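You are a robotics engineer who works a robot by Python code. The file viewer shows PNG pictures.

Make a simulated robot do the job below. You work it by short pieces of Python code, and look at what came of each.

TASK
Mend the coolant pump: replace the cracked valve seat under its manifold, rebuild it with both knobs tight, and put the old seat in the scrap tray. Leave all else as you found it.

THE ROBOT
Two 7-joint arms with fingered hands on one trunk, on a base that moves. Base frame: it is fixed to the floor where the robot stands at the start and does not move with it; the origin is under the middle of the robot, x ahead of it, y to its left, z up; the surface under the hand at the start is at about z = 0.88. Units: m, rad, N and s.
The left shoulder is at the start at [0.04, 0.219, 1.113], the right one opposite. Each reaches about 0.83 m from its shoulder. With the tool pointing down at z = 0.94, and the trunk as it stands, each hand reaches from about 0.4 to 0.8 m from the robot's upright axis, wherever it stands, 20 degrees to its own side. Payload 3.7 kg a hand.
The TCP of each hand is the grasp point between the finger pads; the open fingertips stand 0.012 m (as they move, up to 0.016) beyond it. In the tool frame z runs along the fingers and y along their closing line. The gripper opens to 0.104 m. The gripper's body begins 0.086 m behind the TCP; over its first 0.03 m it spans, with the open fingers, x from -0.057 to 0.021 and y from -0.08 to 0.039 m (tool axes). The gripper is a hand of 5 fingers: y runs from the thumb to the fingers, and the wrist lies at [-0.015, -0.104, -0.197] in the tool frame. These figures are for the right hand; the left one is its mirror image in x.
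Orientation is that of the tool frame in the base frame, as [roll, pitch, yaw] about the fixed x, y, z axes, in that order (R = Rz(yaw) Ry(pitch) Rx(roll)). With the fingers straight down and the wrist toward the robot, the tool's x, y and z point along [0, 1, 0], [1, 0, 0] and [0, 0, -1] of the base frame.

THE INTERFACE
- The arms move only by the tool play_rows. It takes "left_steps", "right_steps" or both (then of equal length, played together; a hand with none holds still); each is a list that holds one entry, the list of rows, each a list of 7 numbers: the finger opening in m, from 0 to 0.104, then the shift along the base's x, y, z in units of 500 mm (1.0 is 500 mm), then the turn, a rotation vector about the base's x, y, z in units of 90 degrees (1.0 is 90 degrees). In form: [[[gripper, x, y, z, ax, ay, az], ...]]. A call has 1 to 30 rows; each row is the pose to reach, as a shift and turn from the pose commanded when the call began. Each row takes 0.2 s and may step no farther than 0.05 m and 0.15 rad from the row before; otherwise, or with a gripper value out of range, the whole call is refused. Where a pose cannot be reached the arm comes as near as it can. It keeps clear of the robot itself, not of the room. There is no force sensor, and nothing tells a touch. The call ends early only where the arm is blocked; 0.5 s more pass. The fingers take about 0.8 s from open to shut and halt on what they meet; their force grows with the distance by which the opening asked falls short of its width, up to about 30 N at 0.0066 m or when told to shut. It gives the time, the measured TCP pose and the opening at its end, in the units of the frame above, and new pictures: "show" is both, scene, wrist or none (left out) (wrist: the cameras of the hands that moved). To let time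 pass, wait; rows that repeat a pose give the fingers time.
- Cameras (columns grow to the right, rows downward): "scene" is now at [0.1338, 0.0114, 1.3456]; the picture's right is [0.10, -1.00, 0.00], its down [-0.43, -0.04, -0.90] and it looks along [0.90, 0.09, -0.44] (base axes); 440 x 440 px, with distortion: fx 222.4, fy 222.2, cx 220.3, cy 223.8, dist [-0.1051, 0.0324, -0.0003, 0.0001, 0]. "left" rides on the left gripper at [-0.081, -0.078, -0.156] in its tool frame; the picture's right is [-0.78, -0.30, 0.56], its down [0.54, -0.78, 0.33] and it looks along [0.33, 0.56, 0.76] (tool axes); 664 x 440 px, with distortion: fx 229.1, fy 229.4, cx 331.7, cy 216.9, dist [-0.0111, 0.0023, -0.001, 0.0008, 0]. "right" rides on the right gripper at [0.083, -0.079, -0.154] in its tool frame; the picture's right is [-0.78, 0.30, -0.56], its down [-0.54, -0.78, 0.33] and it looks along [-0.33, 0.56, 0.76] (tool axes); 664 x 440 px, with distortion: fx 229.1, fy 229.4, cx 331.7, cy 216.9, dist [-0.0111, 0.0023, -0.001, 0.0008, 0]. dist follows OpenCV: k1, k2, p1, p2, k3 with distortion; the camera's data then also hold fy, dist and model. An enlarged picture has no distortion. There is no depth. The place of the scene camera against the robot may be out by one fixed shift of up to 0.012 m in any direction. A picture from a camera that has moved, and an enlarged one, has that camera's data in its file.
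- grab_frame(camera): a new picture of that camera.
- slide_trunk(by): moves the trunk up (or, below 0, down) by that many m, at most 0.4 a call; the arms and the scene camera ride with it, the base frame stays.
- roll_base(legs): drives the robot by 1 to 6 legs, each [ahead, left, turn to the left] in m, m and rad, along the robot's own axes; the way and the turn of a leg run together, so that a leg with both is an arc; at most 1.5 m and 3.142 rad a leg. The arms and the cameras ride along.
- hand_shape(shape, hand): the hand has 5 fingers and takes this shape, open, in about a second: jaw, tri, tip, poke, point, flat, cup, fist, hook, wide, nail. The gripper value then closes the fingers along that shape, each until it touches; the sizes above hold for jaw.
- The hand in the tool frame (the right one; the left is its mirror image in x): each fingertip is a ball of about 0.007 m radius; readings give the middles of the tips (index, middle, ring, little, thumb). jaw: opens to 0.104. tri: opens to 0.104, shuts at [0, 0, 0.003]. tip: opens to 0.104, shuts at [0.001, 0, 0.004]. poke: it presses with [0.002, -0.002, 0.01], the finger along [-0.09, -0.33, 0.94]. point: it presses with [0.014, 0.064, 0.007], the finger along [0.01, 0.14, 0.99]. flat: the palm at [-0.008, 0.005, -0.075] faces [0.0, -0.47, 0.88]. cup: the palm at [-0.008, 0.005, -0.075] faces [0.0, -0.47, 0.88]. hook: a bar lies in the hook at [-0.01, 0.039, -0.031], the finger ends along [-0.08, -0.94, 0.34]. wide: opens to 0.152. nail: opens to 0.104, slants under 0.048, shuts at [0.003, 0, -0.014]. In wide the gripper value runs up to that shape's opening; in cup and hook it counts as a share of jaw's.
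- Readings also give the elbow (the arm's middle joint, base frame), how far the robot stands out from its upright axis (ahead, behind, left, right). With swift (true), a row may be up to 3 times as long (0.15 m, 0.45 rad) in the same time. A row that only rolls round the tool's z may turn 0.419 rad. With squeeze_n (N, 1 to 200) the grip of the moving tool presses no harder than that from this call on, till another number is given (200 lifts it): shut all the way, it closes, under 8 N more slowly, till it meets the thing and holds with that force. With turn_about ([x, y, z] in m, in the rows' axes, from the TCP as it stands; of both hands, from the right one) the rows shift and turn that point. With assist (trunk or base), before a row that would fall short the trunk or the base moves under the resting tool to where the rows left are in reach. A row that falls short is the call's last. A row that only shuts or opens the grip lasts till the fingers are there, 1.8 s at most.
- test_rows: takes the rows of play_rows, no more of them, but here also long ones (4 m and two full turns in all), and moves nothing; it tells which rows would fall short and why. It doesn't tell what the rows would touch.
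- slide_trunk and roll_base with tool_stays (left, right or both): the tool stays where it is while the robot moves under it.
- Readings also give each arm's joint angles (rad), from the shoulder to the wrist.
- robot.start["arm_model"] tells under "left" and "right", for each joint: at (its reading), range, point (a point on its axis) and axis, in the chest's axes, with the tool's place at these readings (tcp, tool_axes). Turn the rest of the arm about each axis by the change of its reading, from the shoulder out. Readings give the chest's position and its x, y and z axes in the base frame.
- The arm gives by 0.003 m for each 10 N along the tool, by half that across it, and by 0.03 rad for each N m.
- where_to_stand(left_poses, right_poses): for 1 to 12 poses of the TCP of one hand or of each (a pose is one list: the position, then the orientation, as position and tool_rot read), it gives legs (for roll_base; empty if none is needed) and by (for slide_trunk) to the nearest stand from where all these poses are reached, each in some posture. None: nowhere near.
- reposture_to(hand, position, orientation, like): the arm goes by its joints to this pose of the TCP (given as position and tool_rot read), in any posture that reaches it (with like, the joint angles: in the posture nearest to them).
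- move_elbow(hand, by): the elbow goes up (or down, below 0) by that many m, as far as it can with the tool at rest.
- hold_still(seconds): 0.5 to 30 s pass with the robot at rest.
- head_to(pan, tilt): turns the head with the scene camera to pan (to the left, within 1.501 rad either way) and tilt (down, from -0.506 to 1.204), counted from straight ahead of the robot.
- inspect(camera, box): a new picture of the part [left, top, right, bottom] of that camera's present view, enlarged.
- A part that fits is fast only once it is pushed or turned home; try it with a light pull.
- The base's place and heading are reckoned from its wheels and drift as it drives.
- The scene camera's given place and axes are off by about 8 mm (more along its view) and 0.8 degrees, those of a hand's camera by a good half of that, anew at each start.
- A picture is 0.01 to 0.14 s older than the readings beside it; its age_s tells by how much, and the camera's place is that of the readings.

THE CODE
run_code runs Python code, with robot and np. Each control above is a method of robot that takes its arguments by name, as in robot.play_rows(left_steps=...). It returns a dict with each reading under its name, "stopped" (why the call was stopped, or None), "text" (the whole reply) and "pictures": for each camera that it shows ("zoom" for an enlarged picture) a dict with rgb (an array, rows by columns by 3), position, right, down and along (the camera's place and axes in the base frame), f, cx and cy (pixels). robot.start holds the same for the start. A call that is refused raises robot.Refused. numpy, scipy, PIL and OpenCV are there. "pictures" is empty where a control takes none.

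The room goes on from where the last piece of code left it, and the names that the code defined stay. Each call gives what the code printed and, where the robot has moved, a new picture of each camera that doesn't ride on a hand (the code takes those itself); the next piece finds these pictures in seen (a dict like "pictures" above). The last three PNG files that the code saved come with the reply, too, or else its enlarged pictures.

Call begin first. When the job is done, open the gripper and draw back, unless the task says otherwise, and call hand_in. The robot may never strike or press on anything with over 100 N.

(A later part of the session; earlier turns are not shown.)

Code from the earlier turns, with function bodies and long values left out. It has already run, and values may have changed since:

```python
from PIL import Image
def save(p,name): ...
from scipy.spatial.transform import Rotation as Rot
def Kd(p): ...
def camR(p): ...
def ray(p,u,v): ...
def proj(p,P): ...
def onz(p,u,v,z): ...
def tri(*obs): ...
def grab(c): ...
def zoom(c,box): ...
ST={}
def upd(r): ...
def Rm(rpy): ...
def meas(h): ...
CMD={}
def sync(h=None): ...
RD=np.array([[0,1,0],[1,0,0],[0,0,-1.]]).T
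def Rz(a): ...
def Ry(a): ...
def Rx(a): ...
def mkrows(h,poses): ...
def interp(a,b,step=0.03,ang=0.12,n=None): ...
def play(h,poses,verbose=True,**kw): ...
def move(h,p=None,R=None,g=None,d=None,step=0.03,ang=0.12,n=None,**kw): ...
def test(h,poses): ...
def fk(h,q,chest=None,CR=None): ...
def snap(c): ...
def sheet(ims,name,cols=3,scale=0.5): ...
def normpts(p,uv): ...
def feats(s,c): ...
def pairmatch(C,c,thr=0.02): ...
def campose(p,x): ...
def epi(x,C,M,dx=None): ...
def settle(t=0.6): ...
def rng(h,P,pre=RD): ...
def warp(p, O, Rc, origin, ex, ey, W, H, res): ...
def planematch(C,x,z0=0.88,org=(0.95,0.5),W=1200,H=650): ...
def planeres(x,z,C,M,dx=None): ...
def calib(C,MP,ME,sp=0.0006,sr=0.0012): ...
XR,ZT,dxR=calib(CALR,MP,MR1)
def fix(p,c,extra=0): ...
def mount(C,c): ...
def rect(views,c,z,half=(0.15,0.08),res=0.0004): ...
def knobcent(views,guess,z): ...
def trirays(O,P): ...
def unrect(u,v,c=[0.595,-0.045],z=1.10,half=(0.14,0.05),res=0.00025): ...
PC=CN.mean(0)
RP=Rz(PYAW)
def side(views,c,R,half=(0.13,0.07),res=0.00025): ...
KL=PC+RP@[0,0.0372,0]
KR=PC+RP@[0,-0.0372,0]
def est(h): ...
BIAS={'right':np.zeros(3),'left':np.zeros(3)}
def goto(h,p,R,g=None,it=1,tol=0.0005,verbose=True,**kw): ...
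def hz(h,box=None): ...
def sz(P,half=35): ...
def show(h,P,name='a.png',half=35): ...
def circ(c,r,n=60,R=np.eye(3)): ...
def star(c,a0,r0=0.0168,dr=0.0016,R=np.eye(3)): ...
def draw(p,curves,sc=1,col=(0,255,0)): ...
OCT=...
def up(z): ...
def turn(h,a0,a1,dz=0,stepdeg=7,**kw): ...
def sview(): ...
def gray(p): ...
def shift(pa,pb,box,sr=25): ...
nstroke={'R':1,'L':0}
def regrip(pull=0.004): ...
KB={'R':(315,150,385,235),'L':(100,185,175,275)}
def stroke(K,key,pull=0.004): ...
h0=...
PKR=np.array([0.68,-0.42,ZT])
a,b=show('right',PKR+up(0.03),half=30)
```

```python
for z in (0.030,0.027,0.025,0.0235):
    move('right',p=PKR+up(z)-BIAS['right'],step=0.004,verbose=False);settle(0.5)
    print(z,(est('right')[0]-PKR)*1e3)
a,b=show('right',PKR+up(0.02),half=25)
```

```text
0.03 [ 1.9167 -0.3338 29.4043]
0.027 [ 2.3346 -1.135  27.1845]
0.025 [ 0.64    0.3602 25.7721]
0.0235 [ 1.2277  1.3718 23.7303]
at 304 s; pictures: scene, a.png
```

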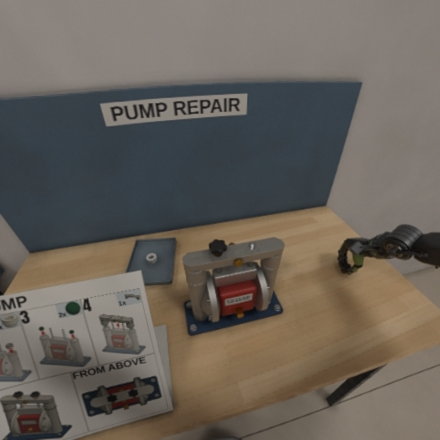

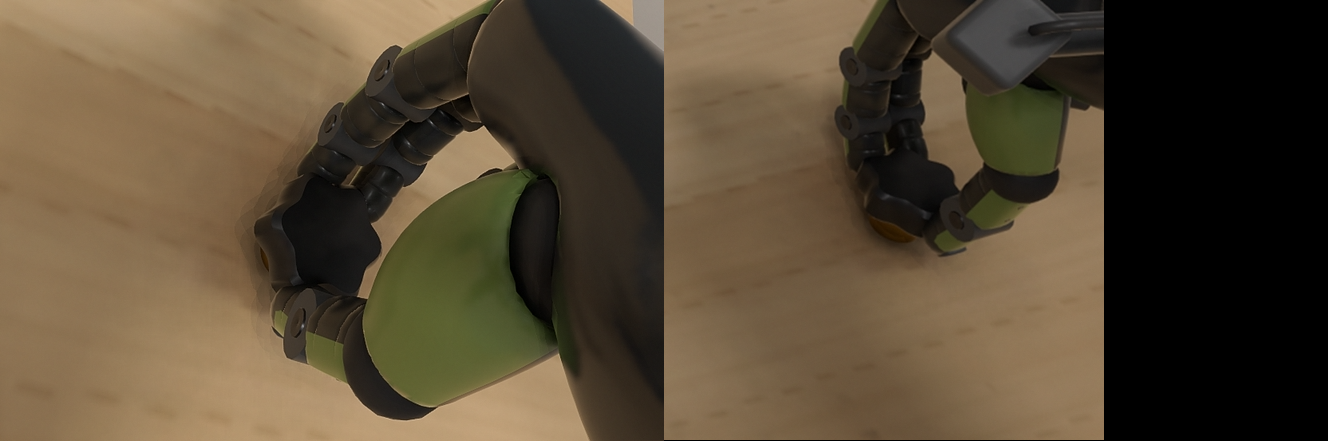

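```python
move('right',d=up(-0.001),verbose=False);settle(0.5);print((est('right')[0]-PKR)*1e3)
a0=hz('right')
p,R,_=CMD['right']
play('right',[(p,R,g) for g in (0.024,0.028,0.032,0.036,0.045,0.056)]);settle(0.5)
a,b=show('right',PKR+up(0.02),half=25)
sheet([a0['rgb'],a['rgb']],'b.png',cols=2,scale=1)
```

```text
[ 1.3968  1.3547 23.5768]
right at [ 0.682  -0.4206  0.9014] err [ 0.0004  0.0006 -0.0001] rerr [ 0.001  -0.0026 -0.0038] gap 0.0547 t 306.6
at 307 s; pictures: scene, a.png, b.png
```

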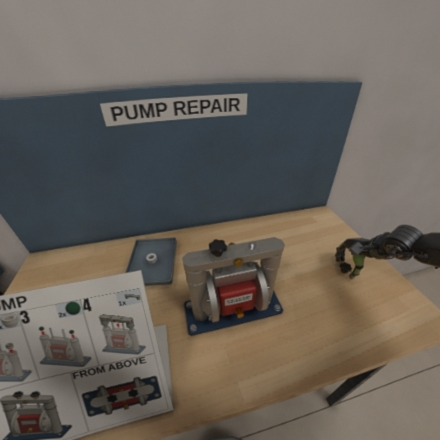

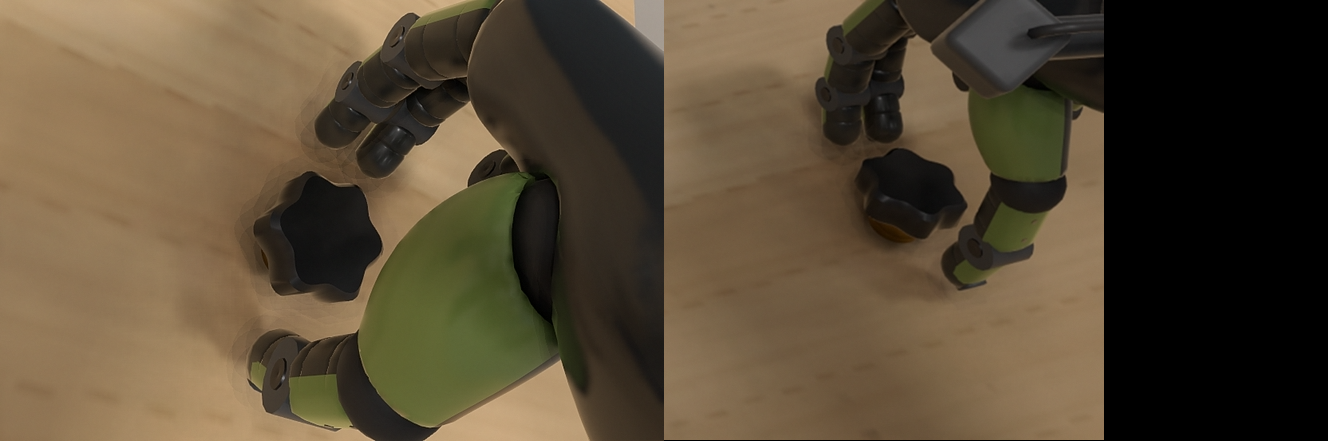

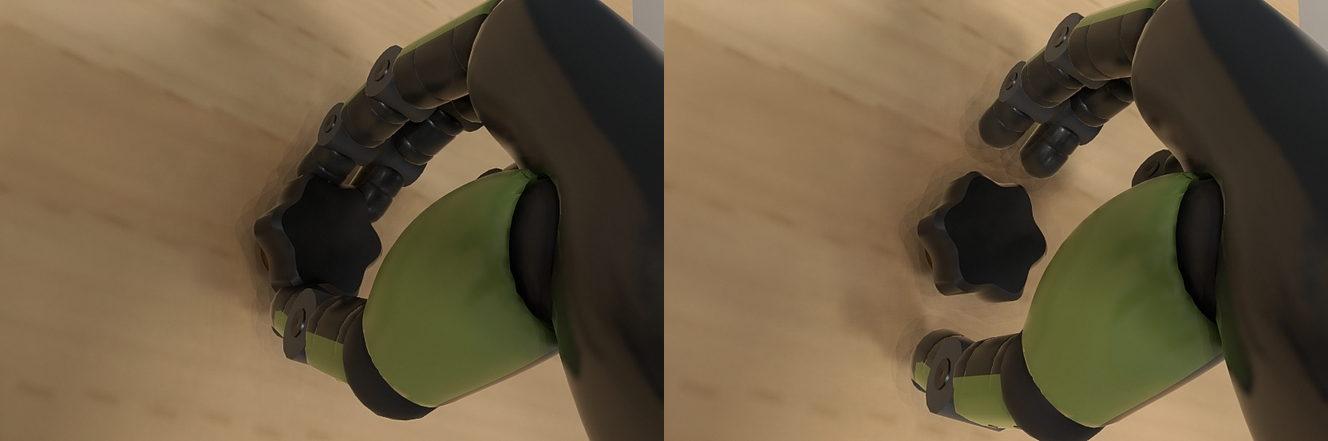

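```python
HPARK_R=a;PKR=PKR+[0.0014,0.0005,0]
move('right',d=up(0.05),step=0.02,verbose=False)
move('right',p=[0.66,-0.38,1.19],step=0.04,verbose=False)
move('right',p=KL+up(0.08),R=Rz(-78.5)@RD,step=0.04,ang=0.14)
goto('right',KL+up(0.05),Rz(-78.5)@RD,it=1)
goto('right',KL+up(0.0245),Rz(-78.5)@RD,it=0,step=0.01)
a,b=show('right',PC+[0,0,0.02]);SREF=sview()
print(ST['right_joint angles'])
```

```text
right at [ 0.5938 -0.0076  1.1816] err [ 0.0037  0.0002 -0.0003] rerr [-0.0043  0.0032  0.0023] gap 0.0552 t 313.4
right goto err [-1.0174 -0.3335  0.1196] rot [-4.8892  3.1995  1.7304] bias [0.9552 1.5835 2.2877] gap 0.0552
right goto err [0.0931 0.1375 0.1179] rot [-4.485   2.161   1.7245] bias [0.9552 1.5835 2.2877] gap 0.0552
[2.19, -0.023, -2.014, 1.463, -1.197, 1.833, -0.534]
at 318 s; pictures: scene, a.png
```

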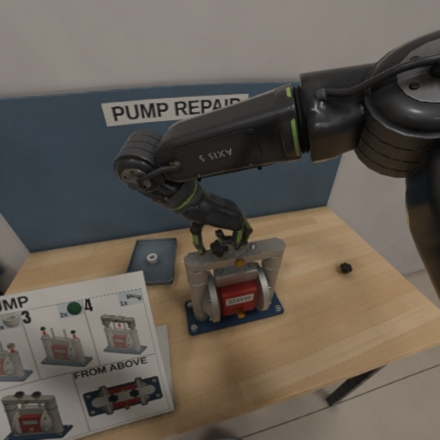

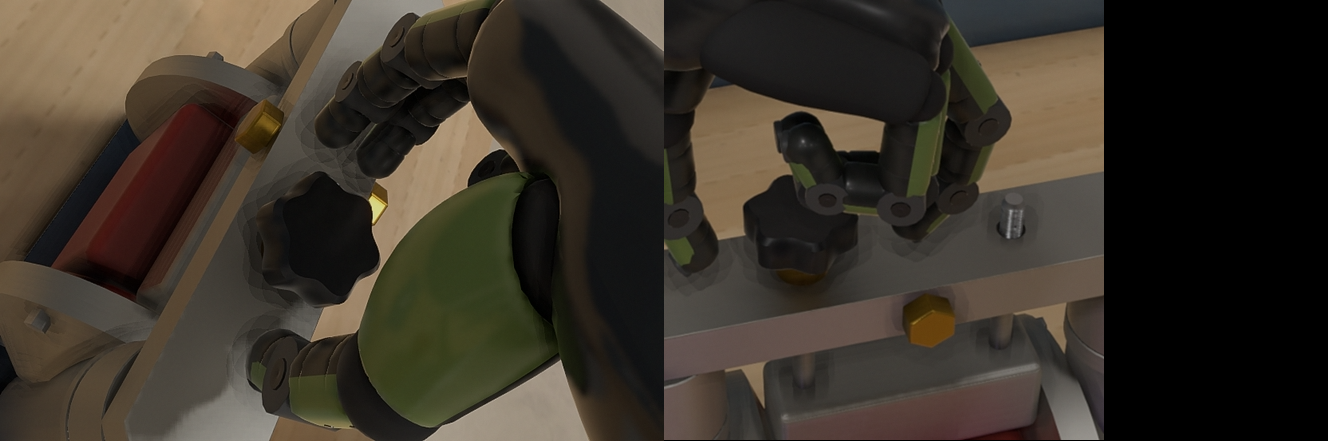

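```python
HTIGHT_L=a
h0,h1,s0,s1=stroke(KL,'L');print(shift(s0,s1,KB['L']),ST['right_fingertips'])
```

```text
L 1 bias [1.0344 1.666  2.3294] P0 [-0.1625 -2.4243 23.3761] dP [-0.3291  0.0392 -0.0076] gap 0.0242 [0.1403, 0.0187, 0.006]
   rise px (array([-0.1,  0. ]), 1.0) (array([-0., -0.]), 1.0)
(array([1. , 0.8]), 0.98) [[0.0083, 0.0211, 0.0033], [-0.0099, 0.0199, 0.0046], [-0.0251, -0.0042, -0.0651], [-0.0376, -0.0063, -0.0706], [-0.0007, -0.0192, 0.0022]]
at 327 s; pictures: scene, a.png
```

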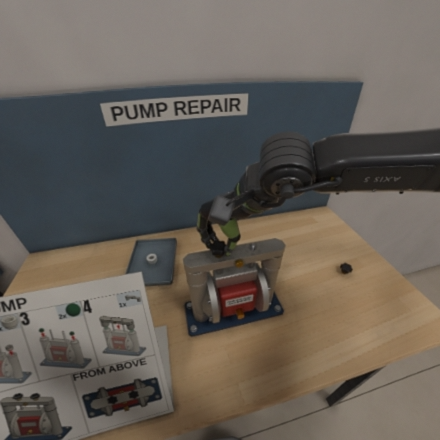

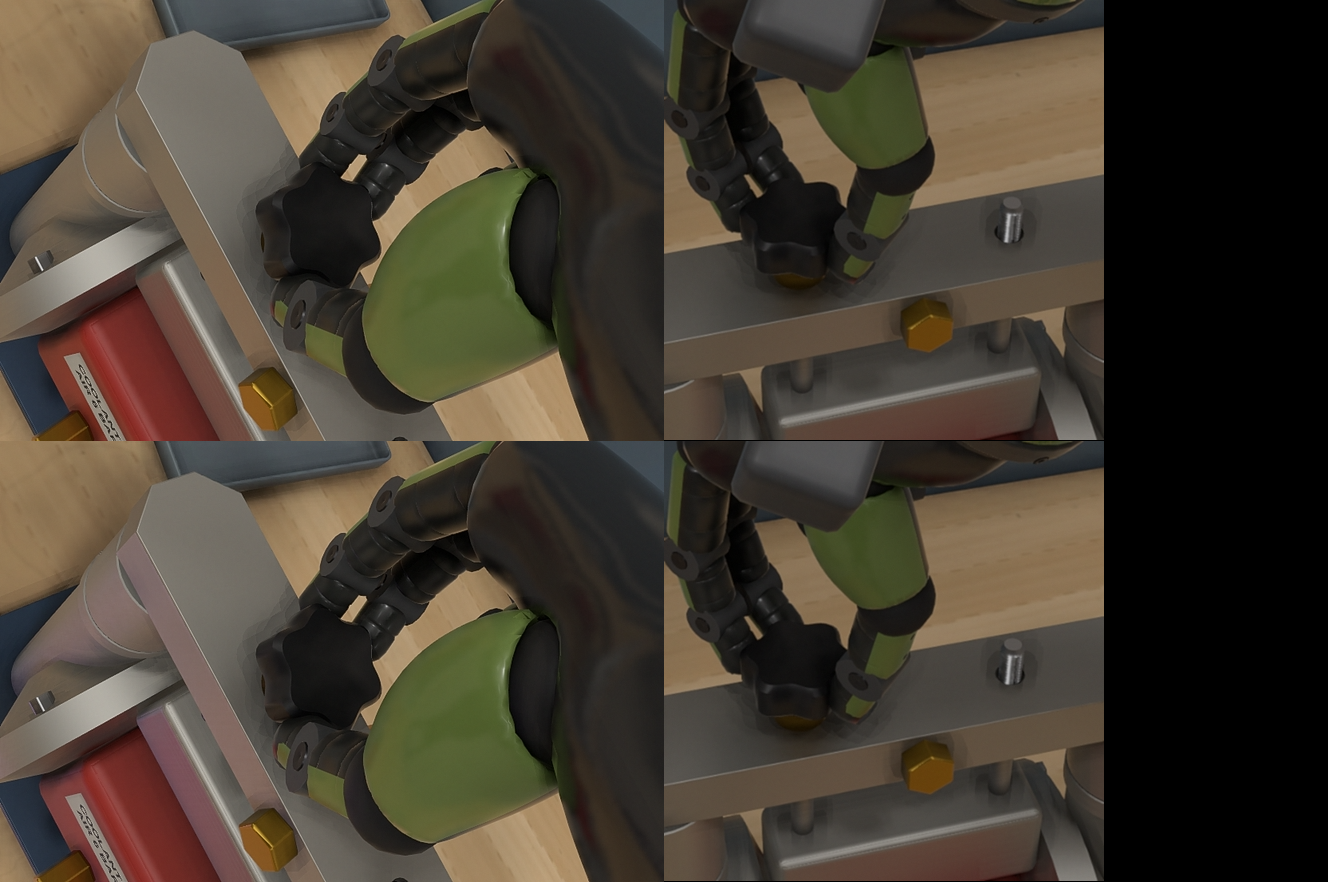

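```python
ENDOFF={'L':np.array([0.0003,0.0015,0.001]),'R':np.array([-0.0005,0.0005,0.])}
def turn(h,a0,a1,dz=0,stepdeg=7,d=None,**kw):
    p,R,g=CMD[h];n=max(1,int(np.ceil(abs(a1-a0)/stepdeg)));d=up(dz)+(0 if d is None else d)
    return play(h,[(p+d*i/n,Rz((a1-a0)*i/n)@R,g) for i in range(1,n+1)],**kw)
def stroke(K,key,pull=0.004):
    z=0.0245+0.00042*nstroke[key]
    for it in range(2):
        move('right',p=K+up(z)-BIAS['right'],R=Rz(-78.5)@RD,verbose=False);settle(0.5)
        e=est('right')[0]-(K+up(z));BIAS['right']=BIAS['right']+0.5*e
        if np.linalg.norm(e)<0.0012: break
    move('right',p=K+up(z)-BIAS['right'],R=Rz(-78.5)@RD,g=0.042,verbose=False)
    move('right',g=0.0,squeeze_n=22,verbose=False)
    turn('right',-78.5,41.5,dz=0.0005,d=ENDOFF[key],verbose=False);nstroke[key]+=1;settle(0.5)
    h0=hz('right');s0=sview();P0=est('right')[0]
    move('right',d=up(pull),verbose=False,n=2);settle(0.5)
    h1=hz('right');s1=sview();P1=est('right')[0]
    print(key,nstroke[key],'bias',BIAS['right']*1e3,'P0',(P0-K)*1e3,'dP',(P1-P0)*1e3,'gap',ST['right_finger_gap'])
    sheet([h0['rgb'],s0['rgb'],h1['rgb'],s1['rgb']],'a.png',cols=2,scale=1)
    return h0,h1,s0,s1
SREF2=s0;KB['L']=(95,200,165,292)
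for i in range(5):
    regrip()
    h0,h1,s0,s1=stroke(KL,'L')
    d,c=shift(s0,s1,KB['L']);print('   knob shift',d,c,'rise',shift(SREF2,s0,KB['L'])[0]-shift(SREF2,s0,(235,285,300,355))[0])
    if d[1]<-3 or c<0.8: break
```

```text
L 2 bias [-0.6369  0.8813  1.7845] P0 [ 1.7234  0.2273 25.1109] dP [-0.1719  0.0194  0.5707] gap 0.0236
   knob shift [2.5 0.6] 0.99 rise [2.8 0.1]
L 3 bias [-1.0722  1.3088  0.6435] P0 [ 1.9984 -0.4395 26.7895] dP [-0.2791  0.102   0.969 ] gap 0.021
   knob shift [1.3 1.7] 0.99 rise [4.2 0.1]
L 4 bias [-1.2173  1.218   0.9356] P0 [ 0.9155 -0.3617 26.7487] dP [-1.0249  0.1945  0.5437] gap 0.0219
   knob shift [-0.2  1.3] 0.99 rise [ 3.3 -0.8]
L 5 bias [-0.8843  1.2831  1.1905] P0 [-0.1989 -0.0786 27.195 ] dP [ 0.3503  0.2164 -1.0674] gap 0.0233
   knob shift [1.3 1.6] 0.99 rise [ 3.7 -1.9]
L 6 bias [-1.212   1.2818  1.3886] P0 [ 0.8406 -0.1072 26.5466] dP [0.4758 0.4518 0.9314] gap 0.0226
   knob shift [0.9 0.5] 0.99 rise [ 3.4 -2.7]
at 397 s; pictures: scene, a.png
```

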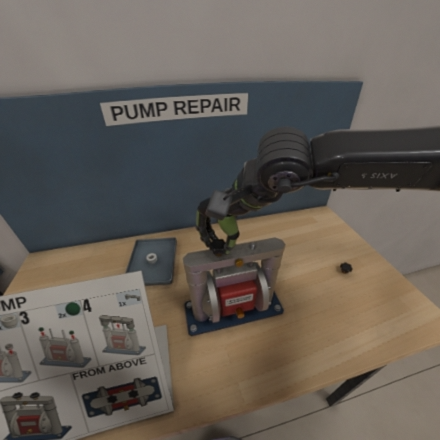

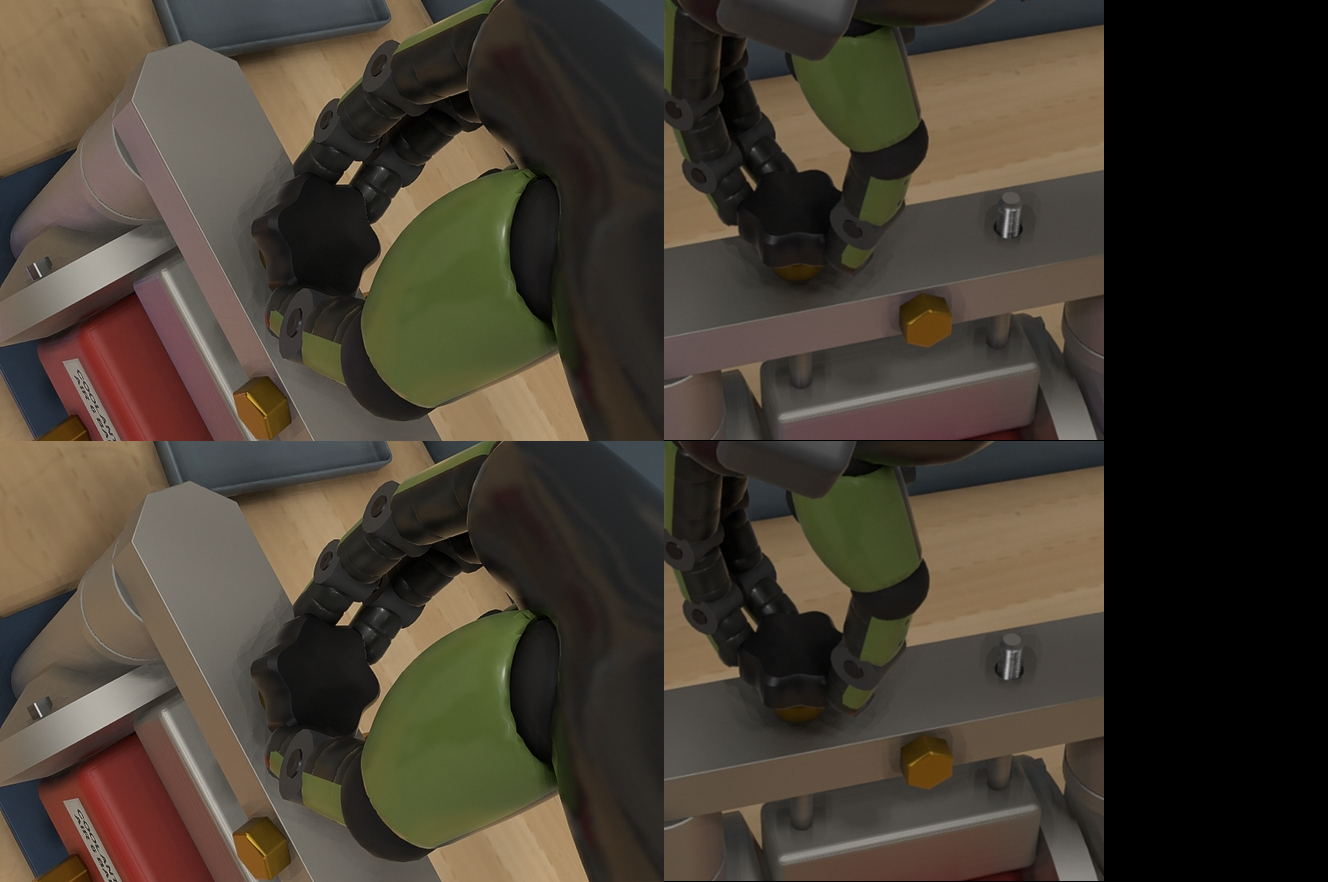

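```python
ENDOFF['L']=np.array([-0.0005,0.001,0.0003])
for i in range(8):
    regrip()
    h0,h1,s0,s1=stroke(KL,'L')
    d,c=shift(s0,s1,KB['L']);print('   knob shift',d,c,'rise',shift(SREF2,s0,KB['L'])[0]-shift(SREF2,s0,(235,285,300,355))[0])
    if d[1]<-3 or c<0.8: break
```

```text
L 7 bias [-1.3503  1.055   1.7992] P0 [-0.4136 -0.7788 27.1884] dP [0.4886 0.0335 0.2865] gap 0.0234
   knob shift [-0.3  1.4] 0.99 rise [ 3.6 -3.6]
L 8 bias [-0.2076  1.0889  0.768 ] P0 [-0.2331 -0.4557 27.4015] dP [ 0.1585  0.1537 -0.0925] gap 0.0233
   knob shift [1.1 2. ] 1.0 rise [ 4.6 -3.3]
L 9 bias [-0.4847  1.5552  0.6499] P0 [ 0.8638  0.3372 28.5287] dP [ 0.3225 -0.2635  0.3511] gap 0.0213
   knob shift [2.2 1.6] 0.99 rise [ 4.3 -4.1]
L 10 bias [-0.4045  0.994   0.2848] P0 [ 1.4048 -0.8592 29.4269] dP [-0.5799 -0.1978 -0.2974] gap 0.0228
   knob shift [0.4 0.9] 1.0 rise [ 4.4 -5.6]
L 11 bias [-0.568   0.8584  0.2324] P0 [ 1.7697 -0.1459 28.7784] dP [-0.1182 -0.4043  0.5417] gap 0.0209
   knob shift [3.3 0.9] 0.94 rise [ 4.  -6.9]
L 12 bias [-1.1368  0.4943  0.869 ] P0 [ 0.404   1.3856 31.0657] dP [ 1.0269 -0.178   2.6929] gap 0.0234
   knob shift [-0.1 -3.2] 0.84 rise [-6.4  3.6]
at 482 s; pictures: scene, a.png
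```

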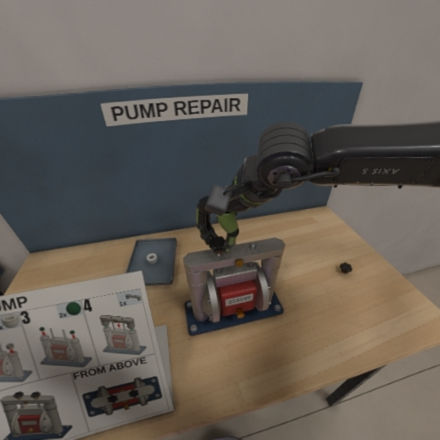

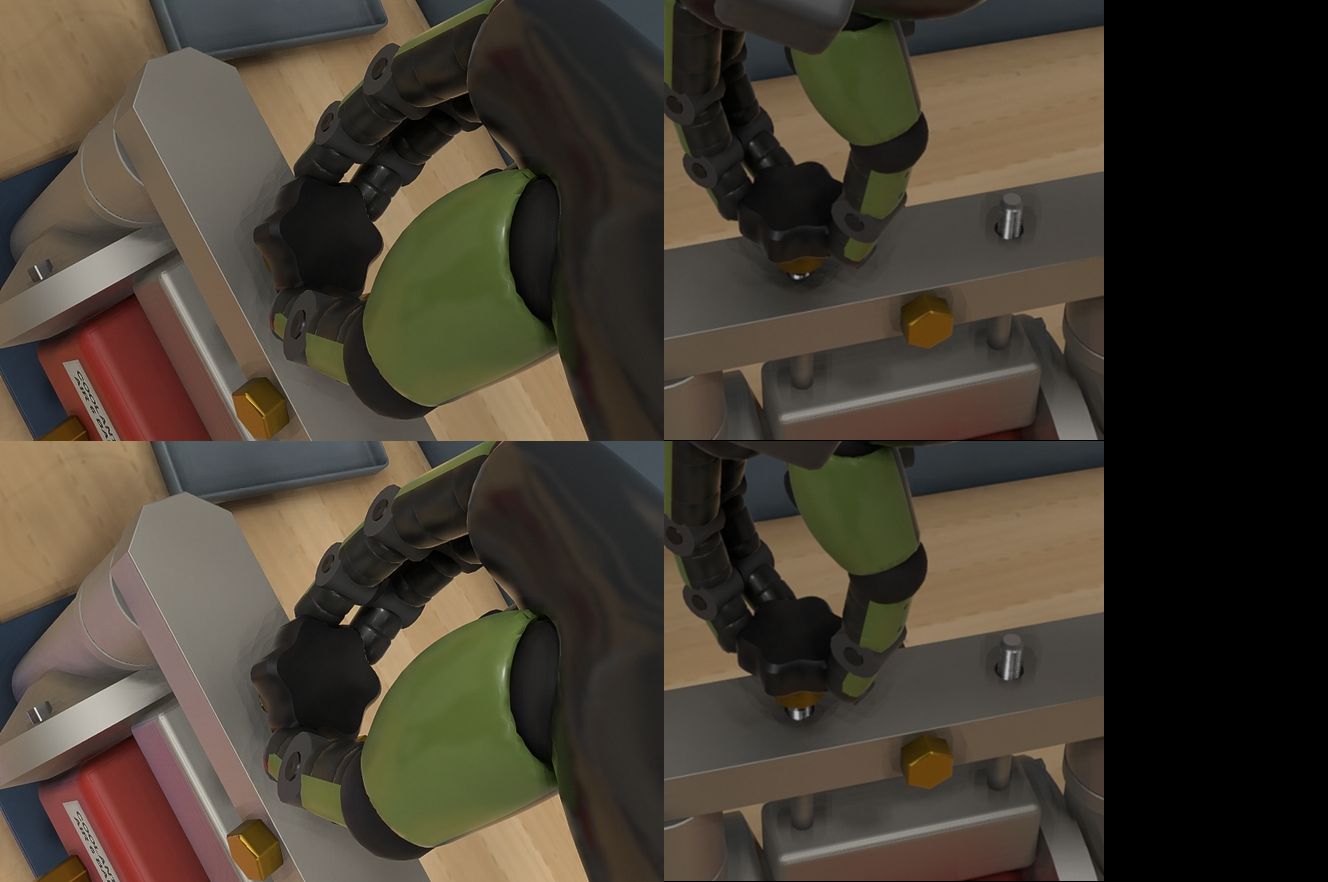

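```python
HFREE_L=h0
move('right',d=up(0.008),step=0.002)
move('right',d=up(0.03),step=0.006);settle(0.5)
a,b=show('right',PC+[0,0.02,0.035],half=40);HSTUD_L=a
```

```text
right at [ 0.5901 -0.0068  1.1432] err [-0.0007  0.0005  0.0003] rerr [ 0.0012  0.0032 -0.0021] gap 0.0235 t 483.7
right at [ 0.5906 -0.0064  1.1746] err [-0.0002  0.0009  0.0017] rerr [-0.0003  0.0019 -0.0021] gap 0.0239 t 485.1
at 486 s; pictures: scene, a.png
```

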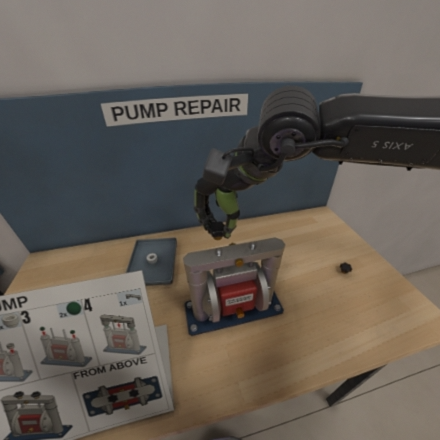

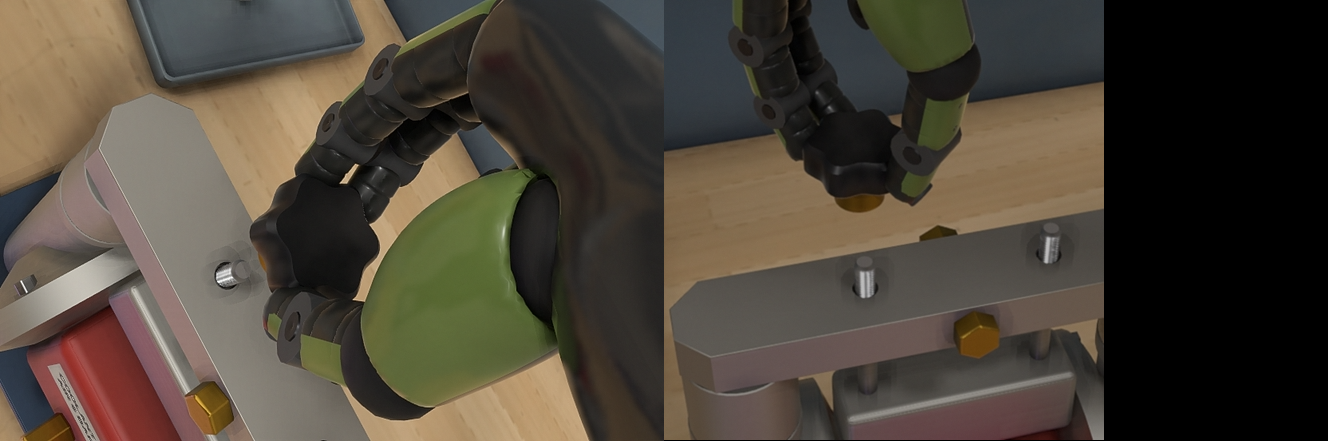

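```python
PKL=np.array([0.68,-0.34,ZT])
move('right',d=up(0.015),verbose=False)
move('right',p=[0.66,-0.34,1.19],R=RD,step=0.025)
goto('right',PKL+up(0.045),RD,step=0.025)
for z in (0.030,0.026,0.024,0.0225):
    move('right',p=PKL+up(z)-BIAS['right'],step=0.004,verbose=False);settle(0.5)
    print(z,(est('right')[0]-PKL)*1e3)
a,b=show('right',PKL+up(0.02),half=25)
```

```text
right at [ 0.6581 -0.3375  1.1924] err [-0.0019  0.0025  0.0024] rerr [-0.001  -0.0046 -0.0018] gap 0.024 t 490.2
right goto err [ 0.0601  0.8521 -0.8444] rot [-0.7018 -2.4967 -1.289 ] bias [-0.8977  1.4124  2.3374] gap 0.0242
0.03 [ 0.0545 -0.3984 29.0329]
0.026 [-1.4508  0.7728 24.4438]
0.024 [-0.7817  0.6859 23.0301]
0.0225 [-0.6989 -0.8549 23.2887]
at 500 s; pictures: scene, a.png
```

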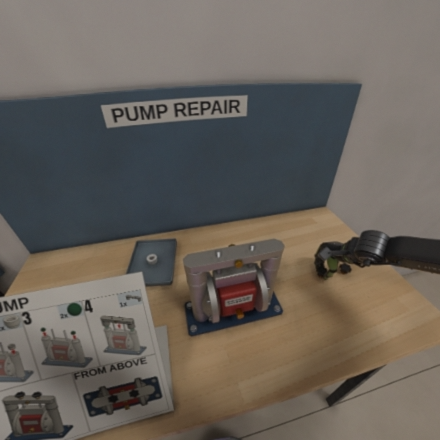

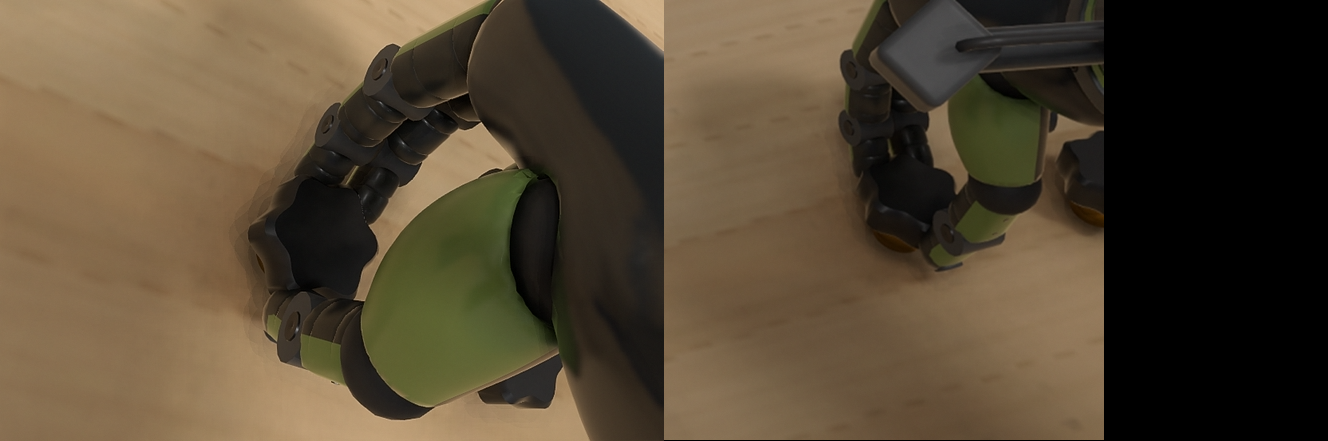

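```python
move('right',d=up(0.0005),verbose=False)
p,R,_=CMD['right']
play('right',[(p,R,g) for g in (0.024,0.028,0.032,0.036,0.045,0.056)]);settle(0.5)
a,b=show('right',PKL+up(0.02),half=25);HPARK_L=a
move('right',d=up(0.05),step=0.02,verbose=False)
# a low side view of the pump from the right front
move('right',p=[0.60,-0.33,1.0],R=Rz(35)@RD,step=0.03);settle(0.5)
SV1=fix(grab('right'),'right');save(SV1,'b.png')
```

```text
right at [ 0.6799 -0.3409  0.9018] err [-0.001   0.0005  0.0014] rerr [-0.001  -0.0026 -0.0018] gap 0.0539 t 502.7
right at [ 0.6254 -0.3301  0.9854] err [ 0.0254 -0.0001 -0.0146] rerr [ 0.0019 -0.0076 -0.2067] gap 0.0539 t 505.8
at 506 s; pictures: scene, a.png, b.png
```

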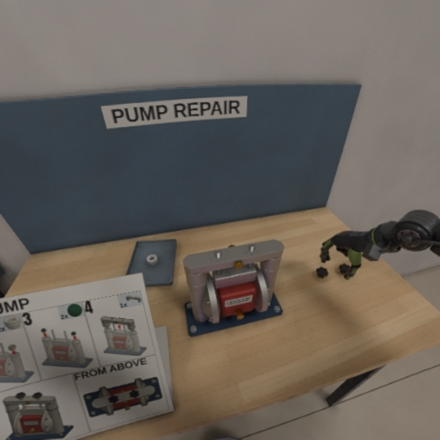

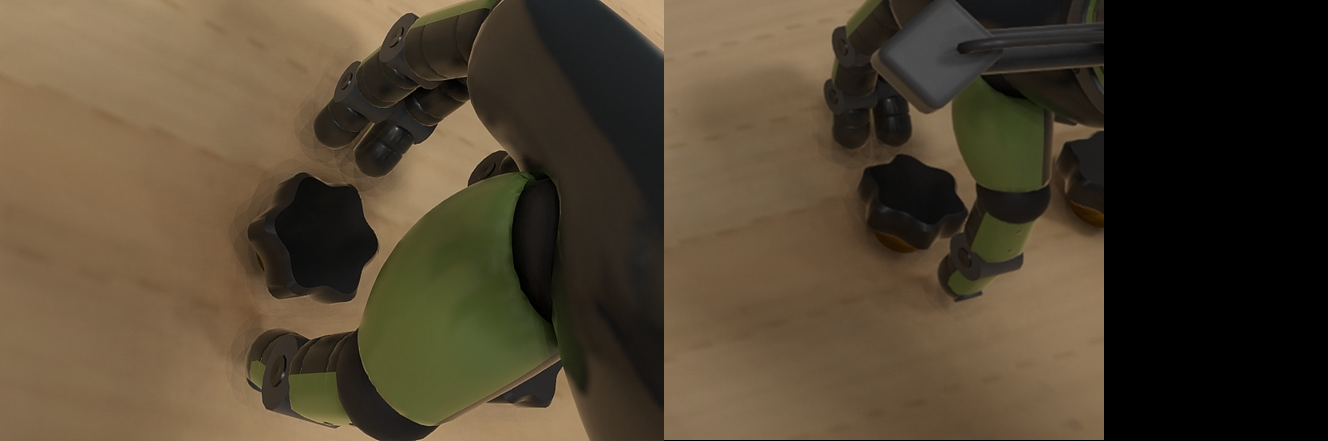

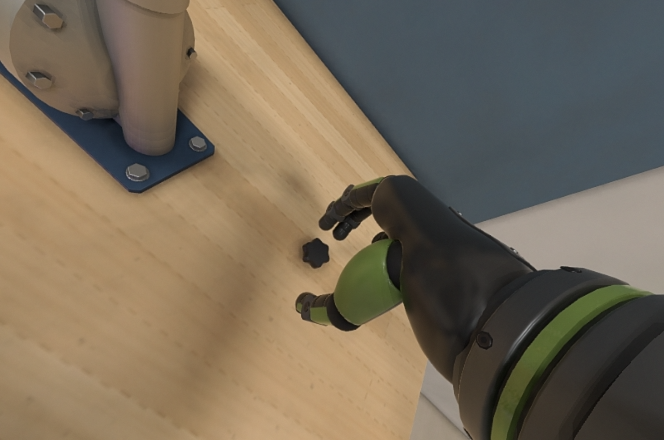

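```python
print(ST['right_joint angles'])
def play(h,poses,verbose=True,check=True,**kw):
    for i in range(0,len(poses),30):
        ch=poses[i:i+30]
        if check:
            t=test(h,ch)
            if 'every row' not in t: raise RuntimeError('REACH '+t)
        r=robot.play_rows(**{h+'_steps':[mkrows(h,ch)]},**kw); upd(r)
        p,R=meas(h)
        e=p-ch[-1][0]; er=Rot.from_matrix(R@ch[-1][1].T).as_rotvec()
        if r['stopped'] or np.linalg.norm(e)>0.015 or np.linalg.norm(er)>0.08:
            print(r['text']); CMD[h]=[p,R,ch[-1][2]]; raise RuntimeError('STOPPED/short %s %s %s'%(r['stopped'],e,er))
        CMD[h]=[np.array(ch[-1][0],float),ch[-1][1],ch[-1][2]]
    if verbose: print(h,'at',p,'err',e,'rerr',er,'gap',ST[h+'_finger_gap'],'t',ST['clock'])
    return r
sync('right')
r=robot.play_rows(right_steps=[[[0.056,0,0,0.02,0,0,0]]]);upd(r);print(CMD['right'][0],r['text'])
```

```text
[2.079, 1.3, -2.325, 1.847, -1.604, 0.634, -3.0]
[ 0.6253 -0.3302  0.9853] clock: 507.7
left_position: [0.5852, 0.3526, 1.3631]
left_tool_rot: [-3.141, 0.001, 1.571]
left_finger_gap: 0.1036
left_shape: jaw
left_fingertips: [[-0.0062, 0.0584, 0.0034], [0.0111, 0.059, 0.0041], [0.0281, 0.0598, -0.0002], [0.0426, 0.0568, -0.0198], [0.0002, -0.0592, 0.0028]]
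left_joint angles: [2.159, 0.991, -1.213, 1.55, 1.532, -1.876, 0.548]
left_elbow: [0.3313, 0.494, 1.3436]
right_position: [0.6254, -0.3316, 0.9963]
right_tool_rot: [3.141, 0.008, 1.974]
right_finger_gap: 0.0539
right_shape: tri
right_fingertips: [[0.0088, 0.035, 0.0039], [-0.0076, 0.0354, 0.0041], [-0.0252, -0.0068, -0.0548], [-0.0357, -0.0085, -0.0623], [0.0, -0.0365, 0.0031]]
right_joint angles: [2.142, 1.293, -2.368, 1.852, -1.588, 0.653, -3.002]
right_elbow: [0.2692, -0.5001, 1.2739]
right joints allow a turn about the tool's z of: [6.109, 0.0]
trunk travel left (down, up): [-0.466, 0.006]
robot x, y, heading: [0.1402, 0.0187, 0.006]
stands out: [0.553, 0.292, 0.546, 0.591]
chest position: [0.1418, 0.0206, 1.2292]
chest axes: [[1.0, 0.0029, -0.002], [-0.0029, 1.0, 0.0001], [0.002, -0.0001, 1.0]]
head pan, tilt: [-0.101, 0.651]
at 508 s; pictures: scene
```

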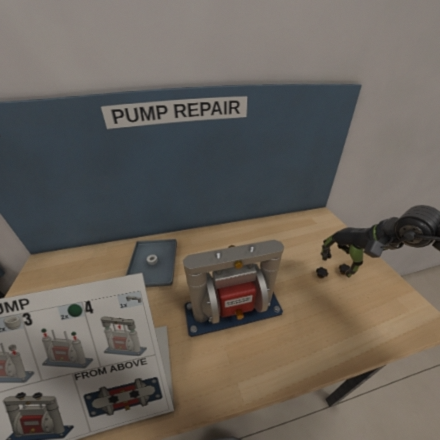

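```python
sync('right')
move('right',p=[0.63,-0.32,1.10],R=RD,step=0.03,verbose=False)
move('right',p=[0.61,-0.28,1.19],R=RD,step=0.03,verbose=False)
def rezero(h,n=3):
    E=[];ER=[]
    for i in range(n):
        move(h,d=up(0.004*(-1)**i),verbose=False);settle(0.5);P,R=est(h)
        E.append(P-CMD[h][0]);ER.append(Rot.from_matrix(R@CMD[h][1].T).as_rotvec())
    print('rezero',np.array(E)*1e3,np.array(ER)*1e3)
    CMD[h][0]=CMD[h][0]+np.mean(E,0);CMD[h][1]=Rot.from_rotvec(np.mean(ER,0)).as_matrix()@CMD[h][1];BIAS[h]=np.zeros(3)
RM=RP@RD
move('right',p=PC+up(0.08),R=RM,g=0.082,step=0.03,verbose=False)
rezero('right')
goto('right',PC+up(0.05),RM)
M1=hz('right',[190,150,410,370]);print(ST['right_joint angles'],ST['right_fingertips'])
def hexa(c,n,r=0.0087):
    t=np.radians(np.arange(7)*60.);return np.array(c)+np.outer(r*np.cos(t),[0,0,1])+np.outer(r*np.sin(t),n)
cv=[OCT@RP.T+PC,hexa(PC+RP@[-0.028,0,-0.010],RP[:,1]),hexa(PC+RP@[-0.020,0,-0.010],RP[:,1]),circ(KL+up(0.015),0.003),circ(KR+up(0.015),0.003),circ(KL,0.005),circ(KR,0.005),OCT@RP.T+PC-up(0.02)]
Image.fromarray(draw(M1,cv,2)).save('a.png')
PM=np.array([0.54,-0.36,ZT])
for yaw in (8,0,-15):
    print(yaw,test('right',[(PM+up(0.3),Rz(yaw)@RD,0.05),(PM+up(0.04),Rz(yaw)@RD,0.05)]))
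```

```text
rezero [[ 0.7547  0.9895 -2.2398]
 [-0.6209  1.3679 -2.5183]
 [-0.3169 -0.1166 -2.3968]] [[ 1.435  -0.6344  6.3094]
 [ 1.4794 -0.8965  6.0247]
 [ 1.4815 -1.1731  6.1867]]
right goto err [-0.4878  0.0859 -0.3792] rot [ 1.1268 -0.5001 -1.7427] bias [-0.7192  0.74    0.7695] gap 0.0819
[2.218, 0.571, -1.888, 2.035, -1.707, 1.206, -1.765] [[0.0093, 0.0477, 0.0042], [-0.0083, 0.0482, 0.0038], [-0.0252, -0.0068, -0.0548], [-0.0357, -0.0085, -0.0623], [0.0005, -0.0488, 0.0033]]
8 every row is in reach
right fingertips at the last pose, as now bent (base frame): [[0.585, -0.344, 0.916], [0.587, -0.361, 0.916], [0.535, -0.386, 0.975], [0.535, -0.397, 0.982], [0.49, -0.367, 0.917]]
0 every row is in reach
right fingertips at the last pose, as now bent (base frame): [[0.587, -0.351, 0.916], [0.587, -0.368, 0.916], [0.532, -0.385, 0.975], [0.53, -0.396, 0.982], [0.49, -0.36, 0.917]]
-15 every row is in reach
right fingertips at the last pose, as now bent (base frame): [[0.588, -0.364, 0.916], [0.583, -0.38, 0.916], [0.525, -0.382, 0.975], [0.521, -0.392, 0.982], [0.492, -0.347, 0.917]]
at 518 s; pictures: scene, a.png
```

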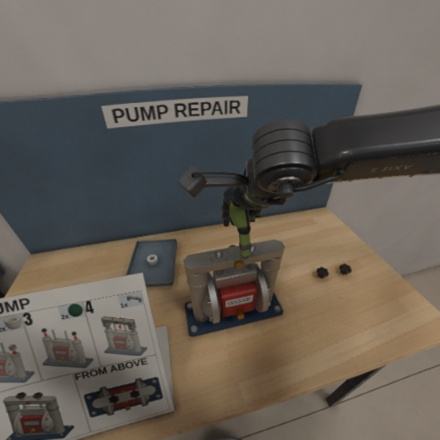

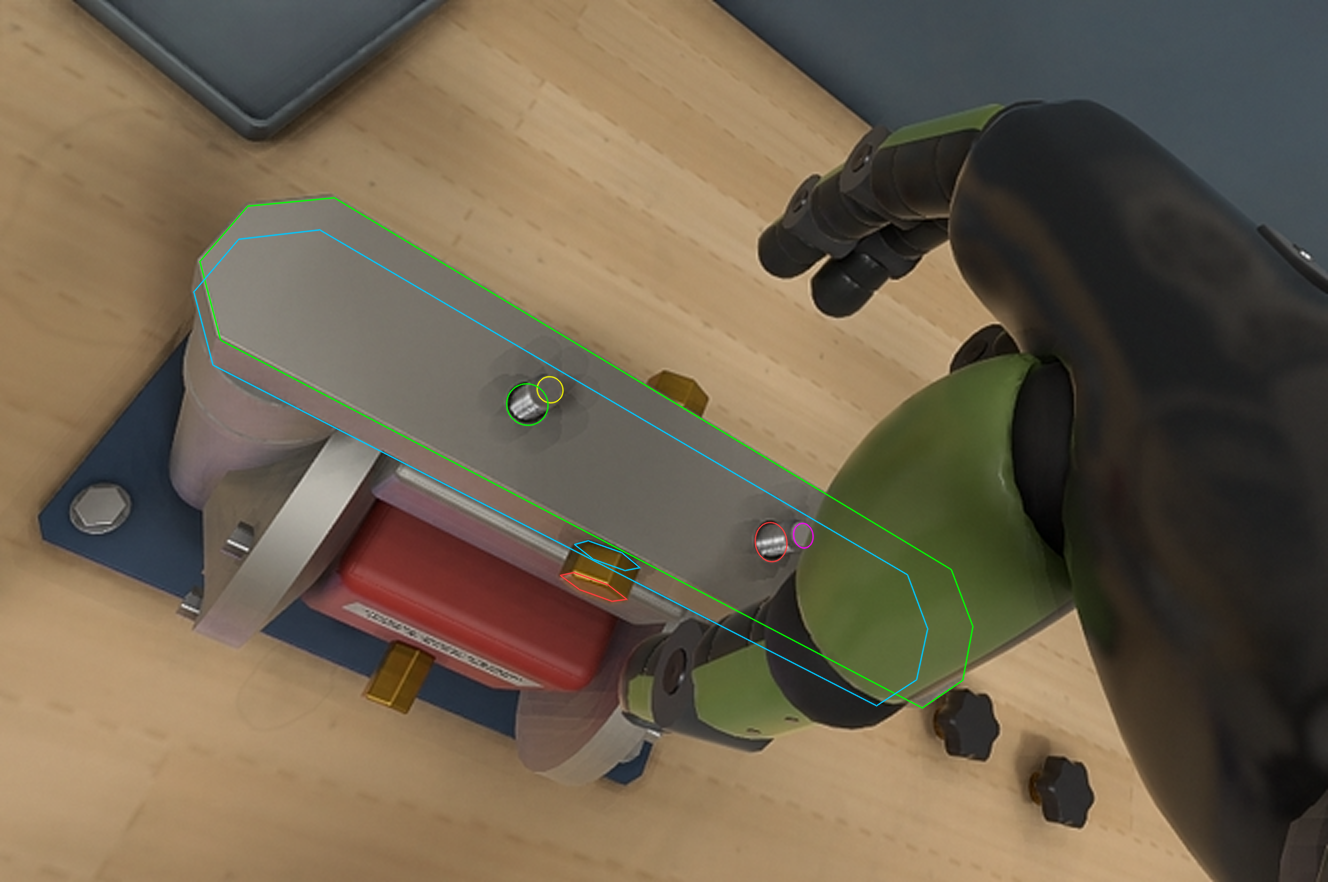

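```python
GM=PC+up(-0.006)
goto('right',PC+up(0.015),RM,it=0,step=0.01)
goto('right',GM,RM,it=1,step=0.007)
a,b=show('right',PC+[0,0,0.0],half=40)
MG0=hz('right',[170,130,410,370])
```

```text
right goto err [-2.2014 -0.0654 -0.1194] rot [ 0.7488 -1.4118 -1.0673] bias [-0.7192  0.74    0.7695] gap 0.0819
right goto err [ 1.1462 -0.1519  0.63  ] rot [ 0.4831 -1.2579 -2.1588] bias [-1.8225  1.2556  1.1873] gap 0.0819
at 523 s; pictures: scene, a.png
```

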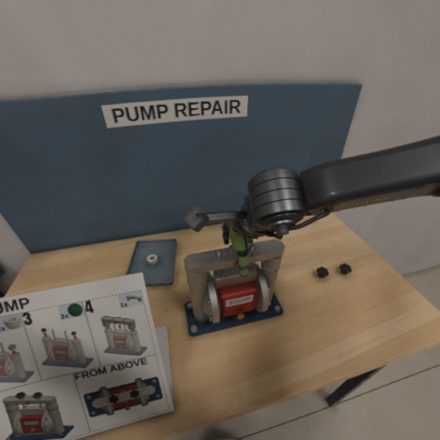

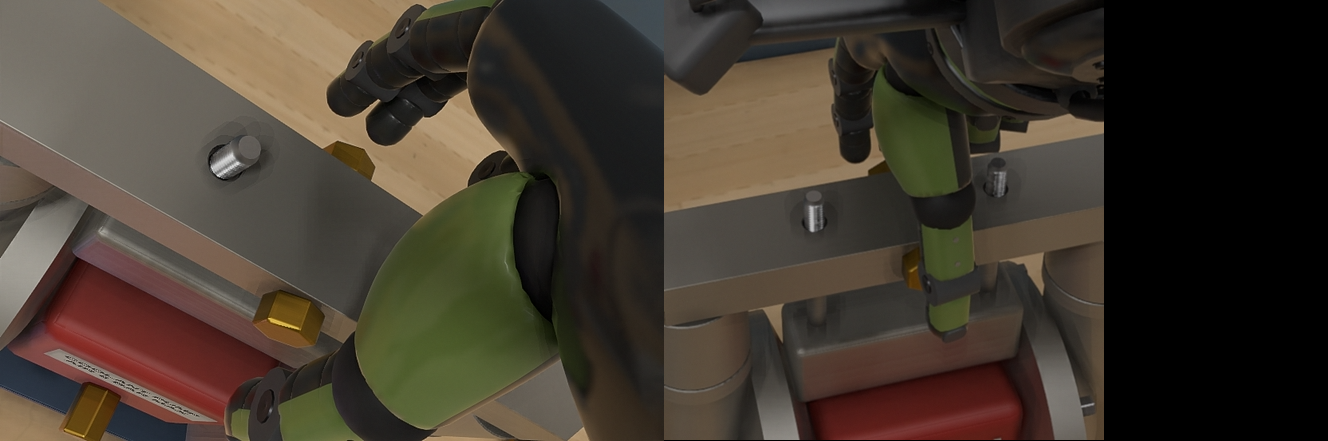

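```python
move('right',d=[-0.0005,0,-0.0003],g=0.066,verbose=False);settle(0.5)
print((est('right')[0]-GM)*1e3)
move('right',g=0.0,squeeze_n=30);settle(0.5)
print(ST['right_fingertips'],(est('right')[0]-GM)*1e3)
a,b=show('right',PC+[0,0,0.0],half=40)
MG1=hz('right',[170,130,410,370])
```

```text
[-0.0153 -0.3174 -0.9272]
right at [ 0.5941 -0.0466  1.0951] err [-0.0025 -0.0008  0.0007] rerr [ 0.0021 -0.0003 -0.0076] gap 0.0431 t 525.8
[[0.0108, 0.0341, 0.0042], [-0.0102, 0.026, 0.0035], [-0.025, -0.0061, -0.0635], [-0.036, -0.0061, -0.0697], [0.0003, -0.0324, 0.0025]] [-1.0227 -2.4675 -0.5882]
at 526 s; pictures: scene, a.png
```

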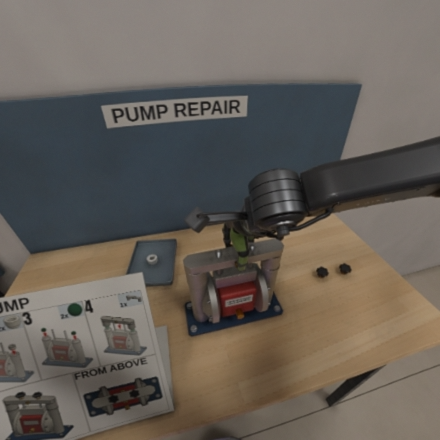

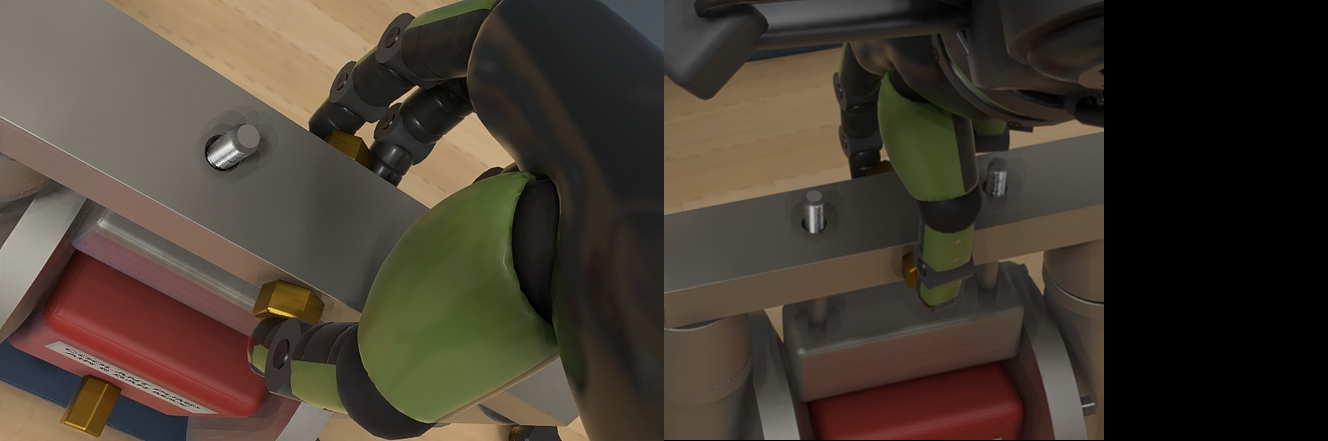

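```python
move('right',g=0.082,verbose=False)
move('right',d=up(0.07),step=0.015,verbose=False)
upd(robot.hand_shape(shape='tip',hand='right'))
move('right',g=0.08,verbose=False)
goto('right',PC+up(0.02),RM,it=0,step=0.015)
a,b=show('right',PC+[0,0,0.02],half=40);print(ST['right_fingertips'])
```

```text
right goto err [ 1.1398 -1.6691 -0.576 ] rot [-0.1447 -1.6519 -0.9649] bias [-1.8225  1.2556  1.1873] gap 0.0788
[[0.0, 0.0457, 0.0034], [-0.0088, -0.0046, -0.0467], [-0.0253, -0.0073, -0.0543], [-0.0355, -0.0082, -0.0616], [-0.0005, -0.0484, 0.003]]
at 534 s; pictures: scene, a.png
```

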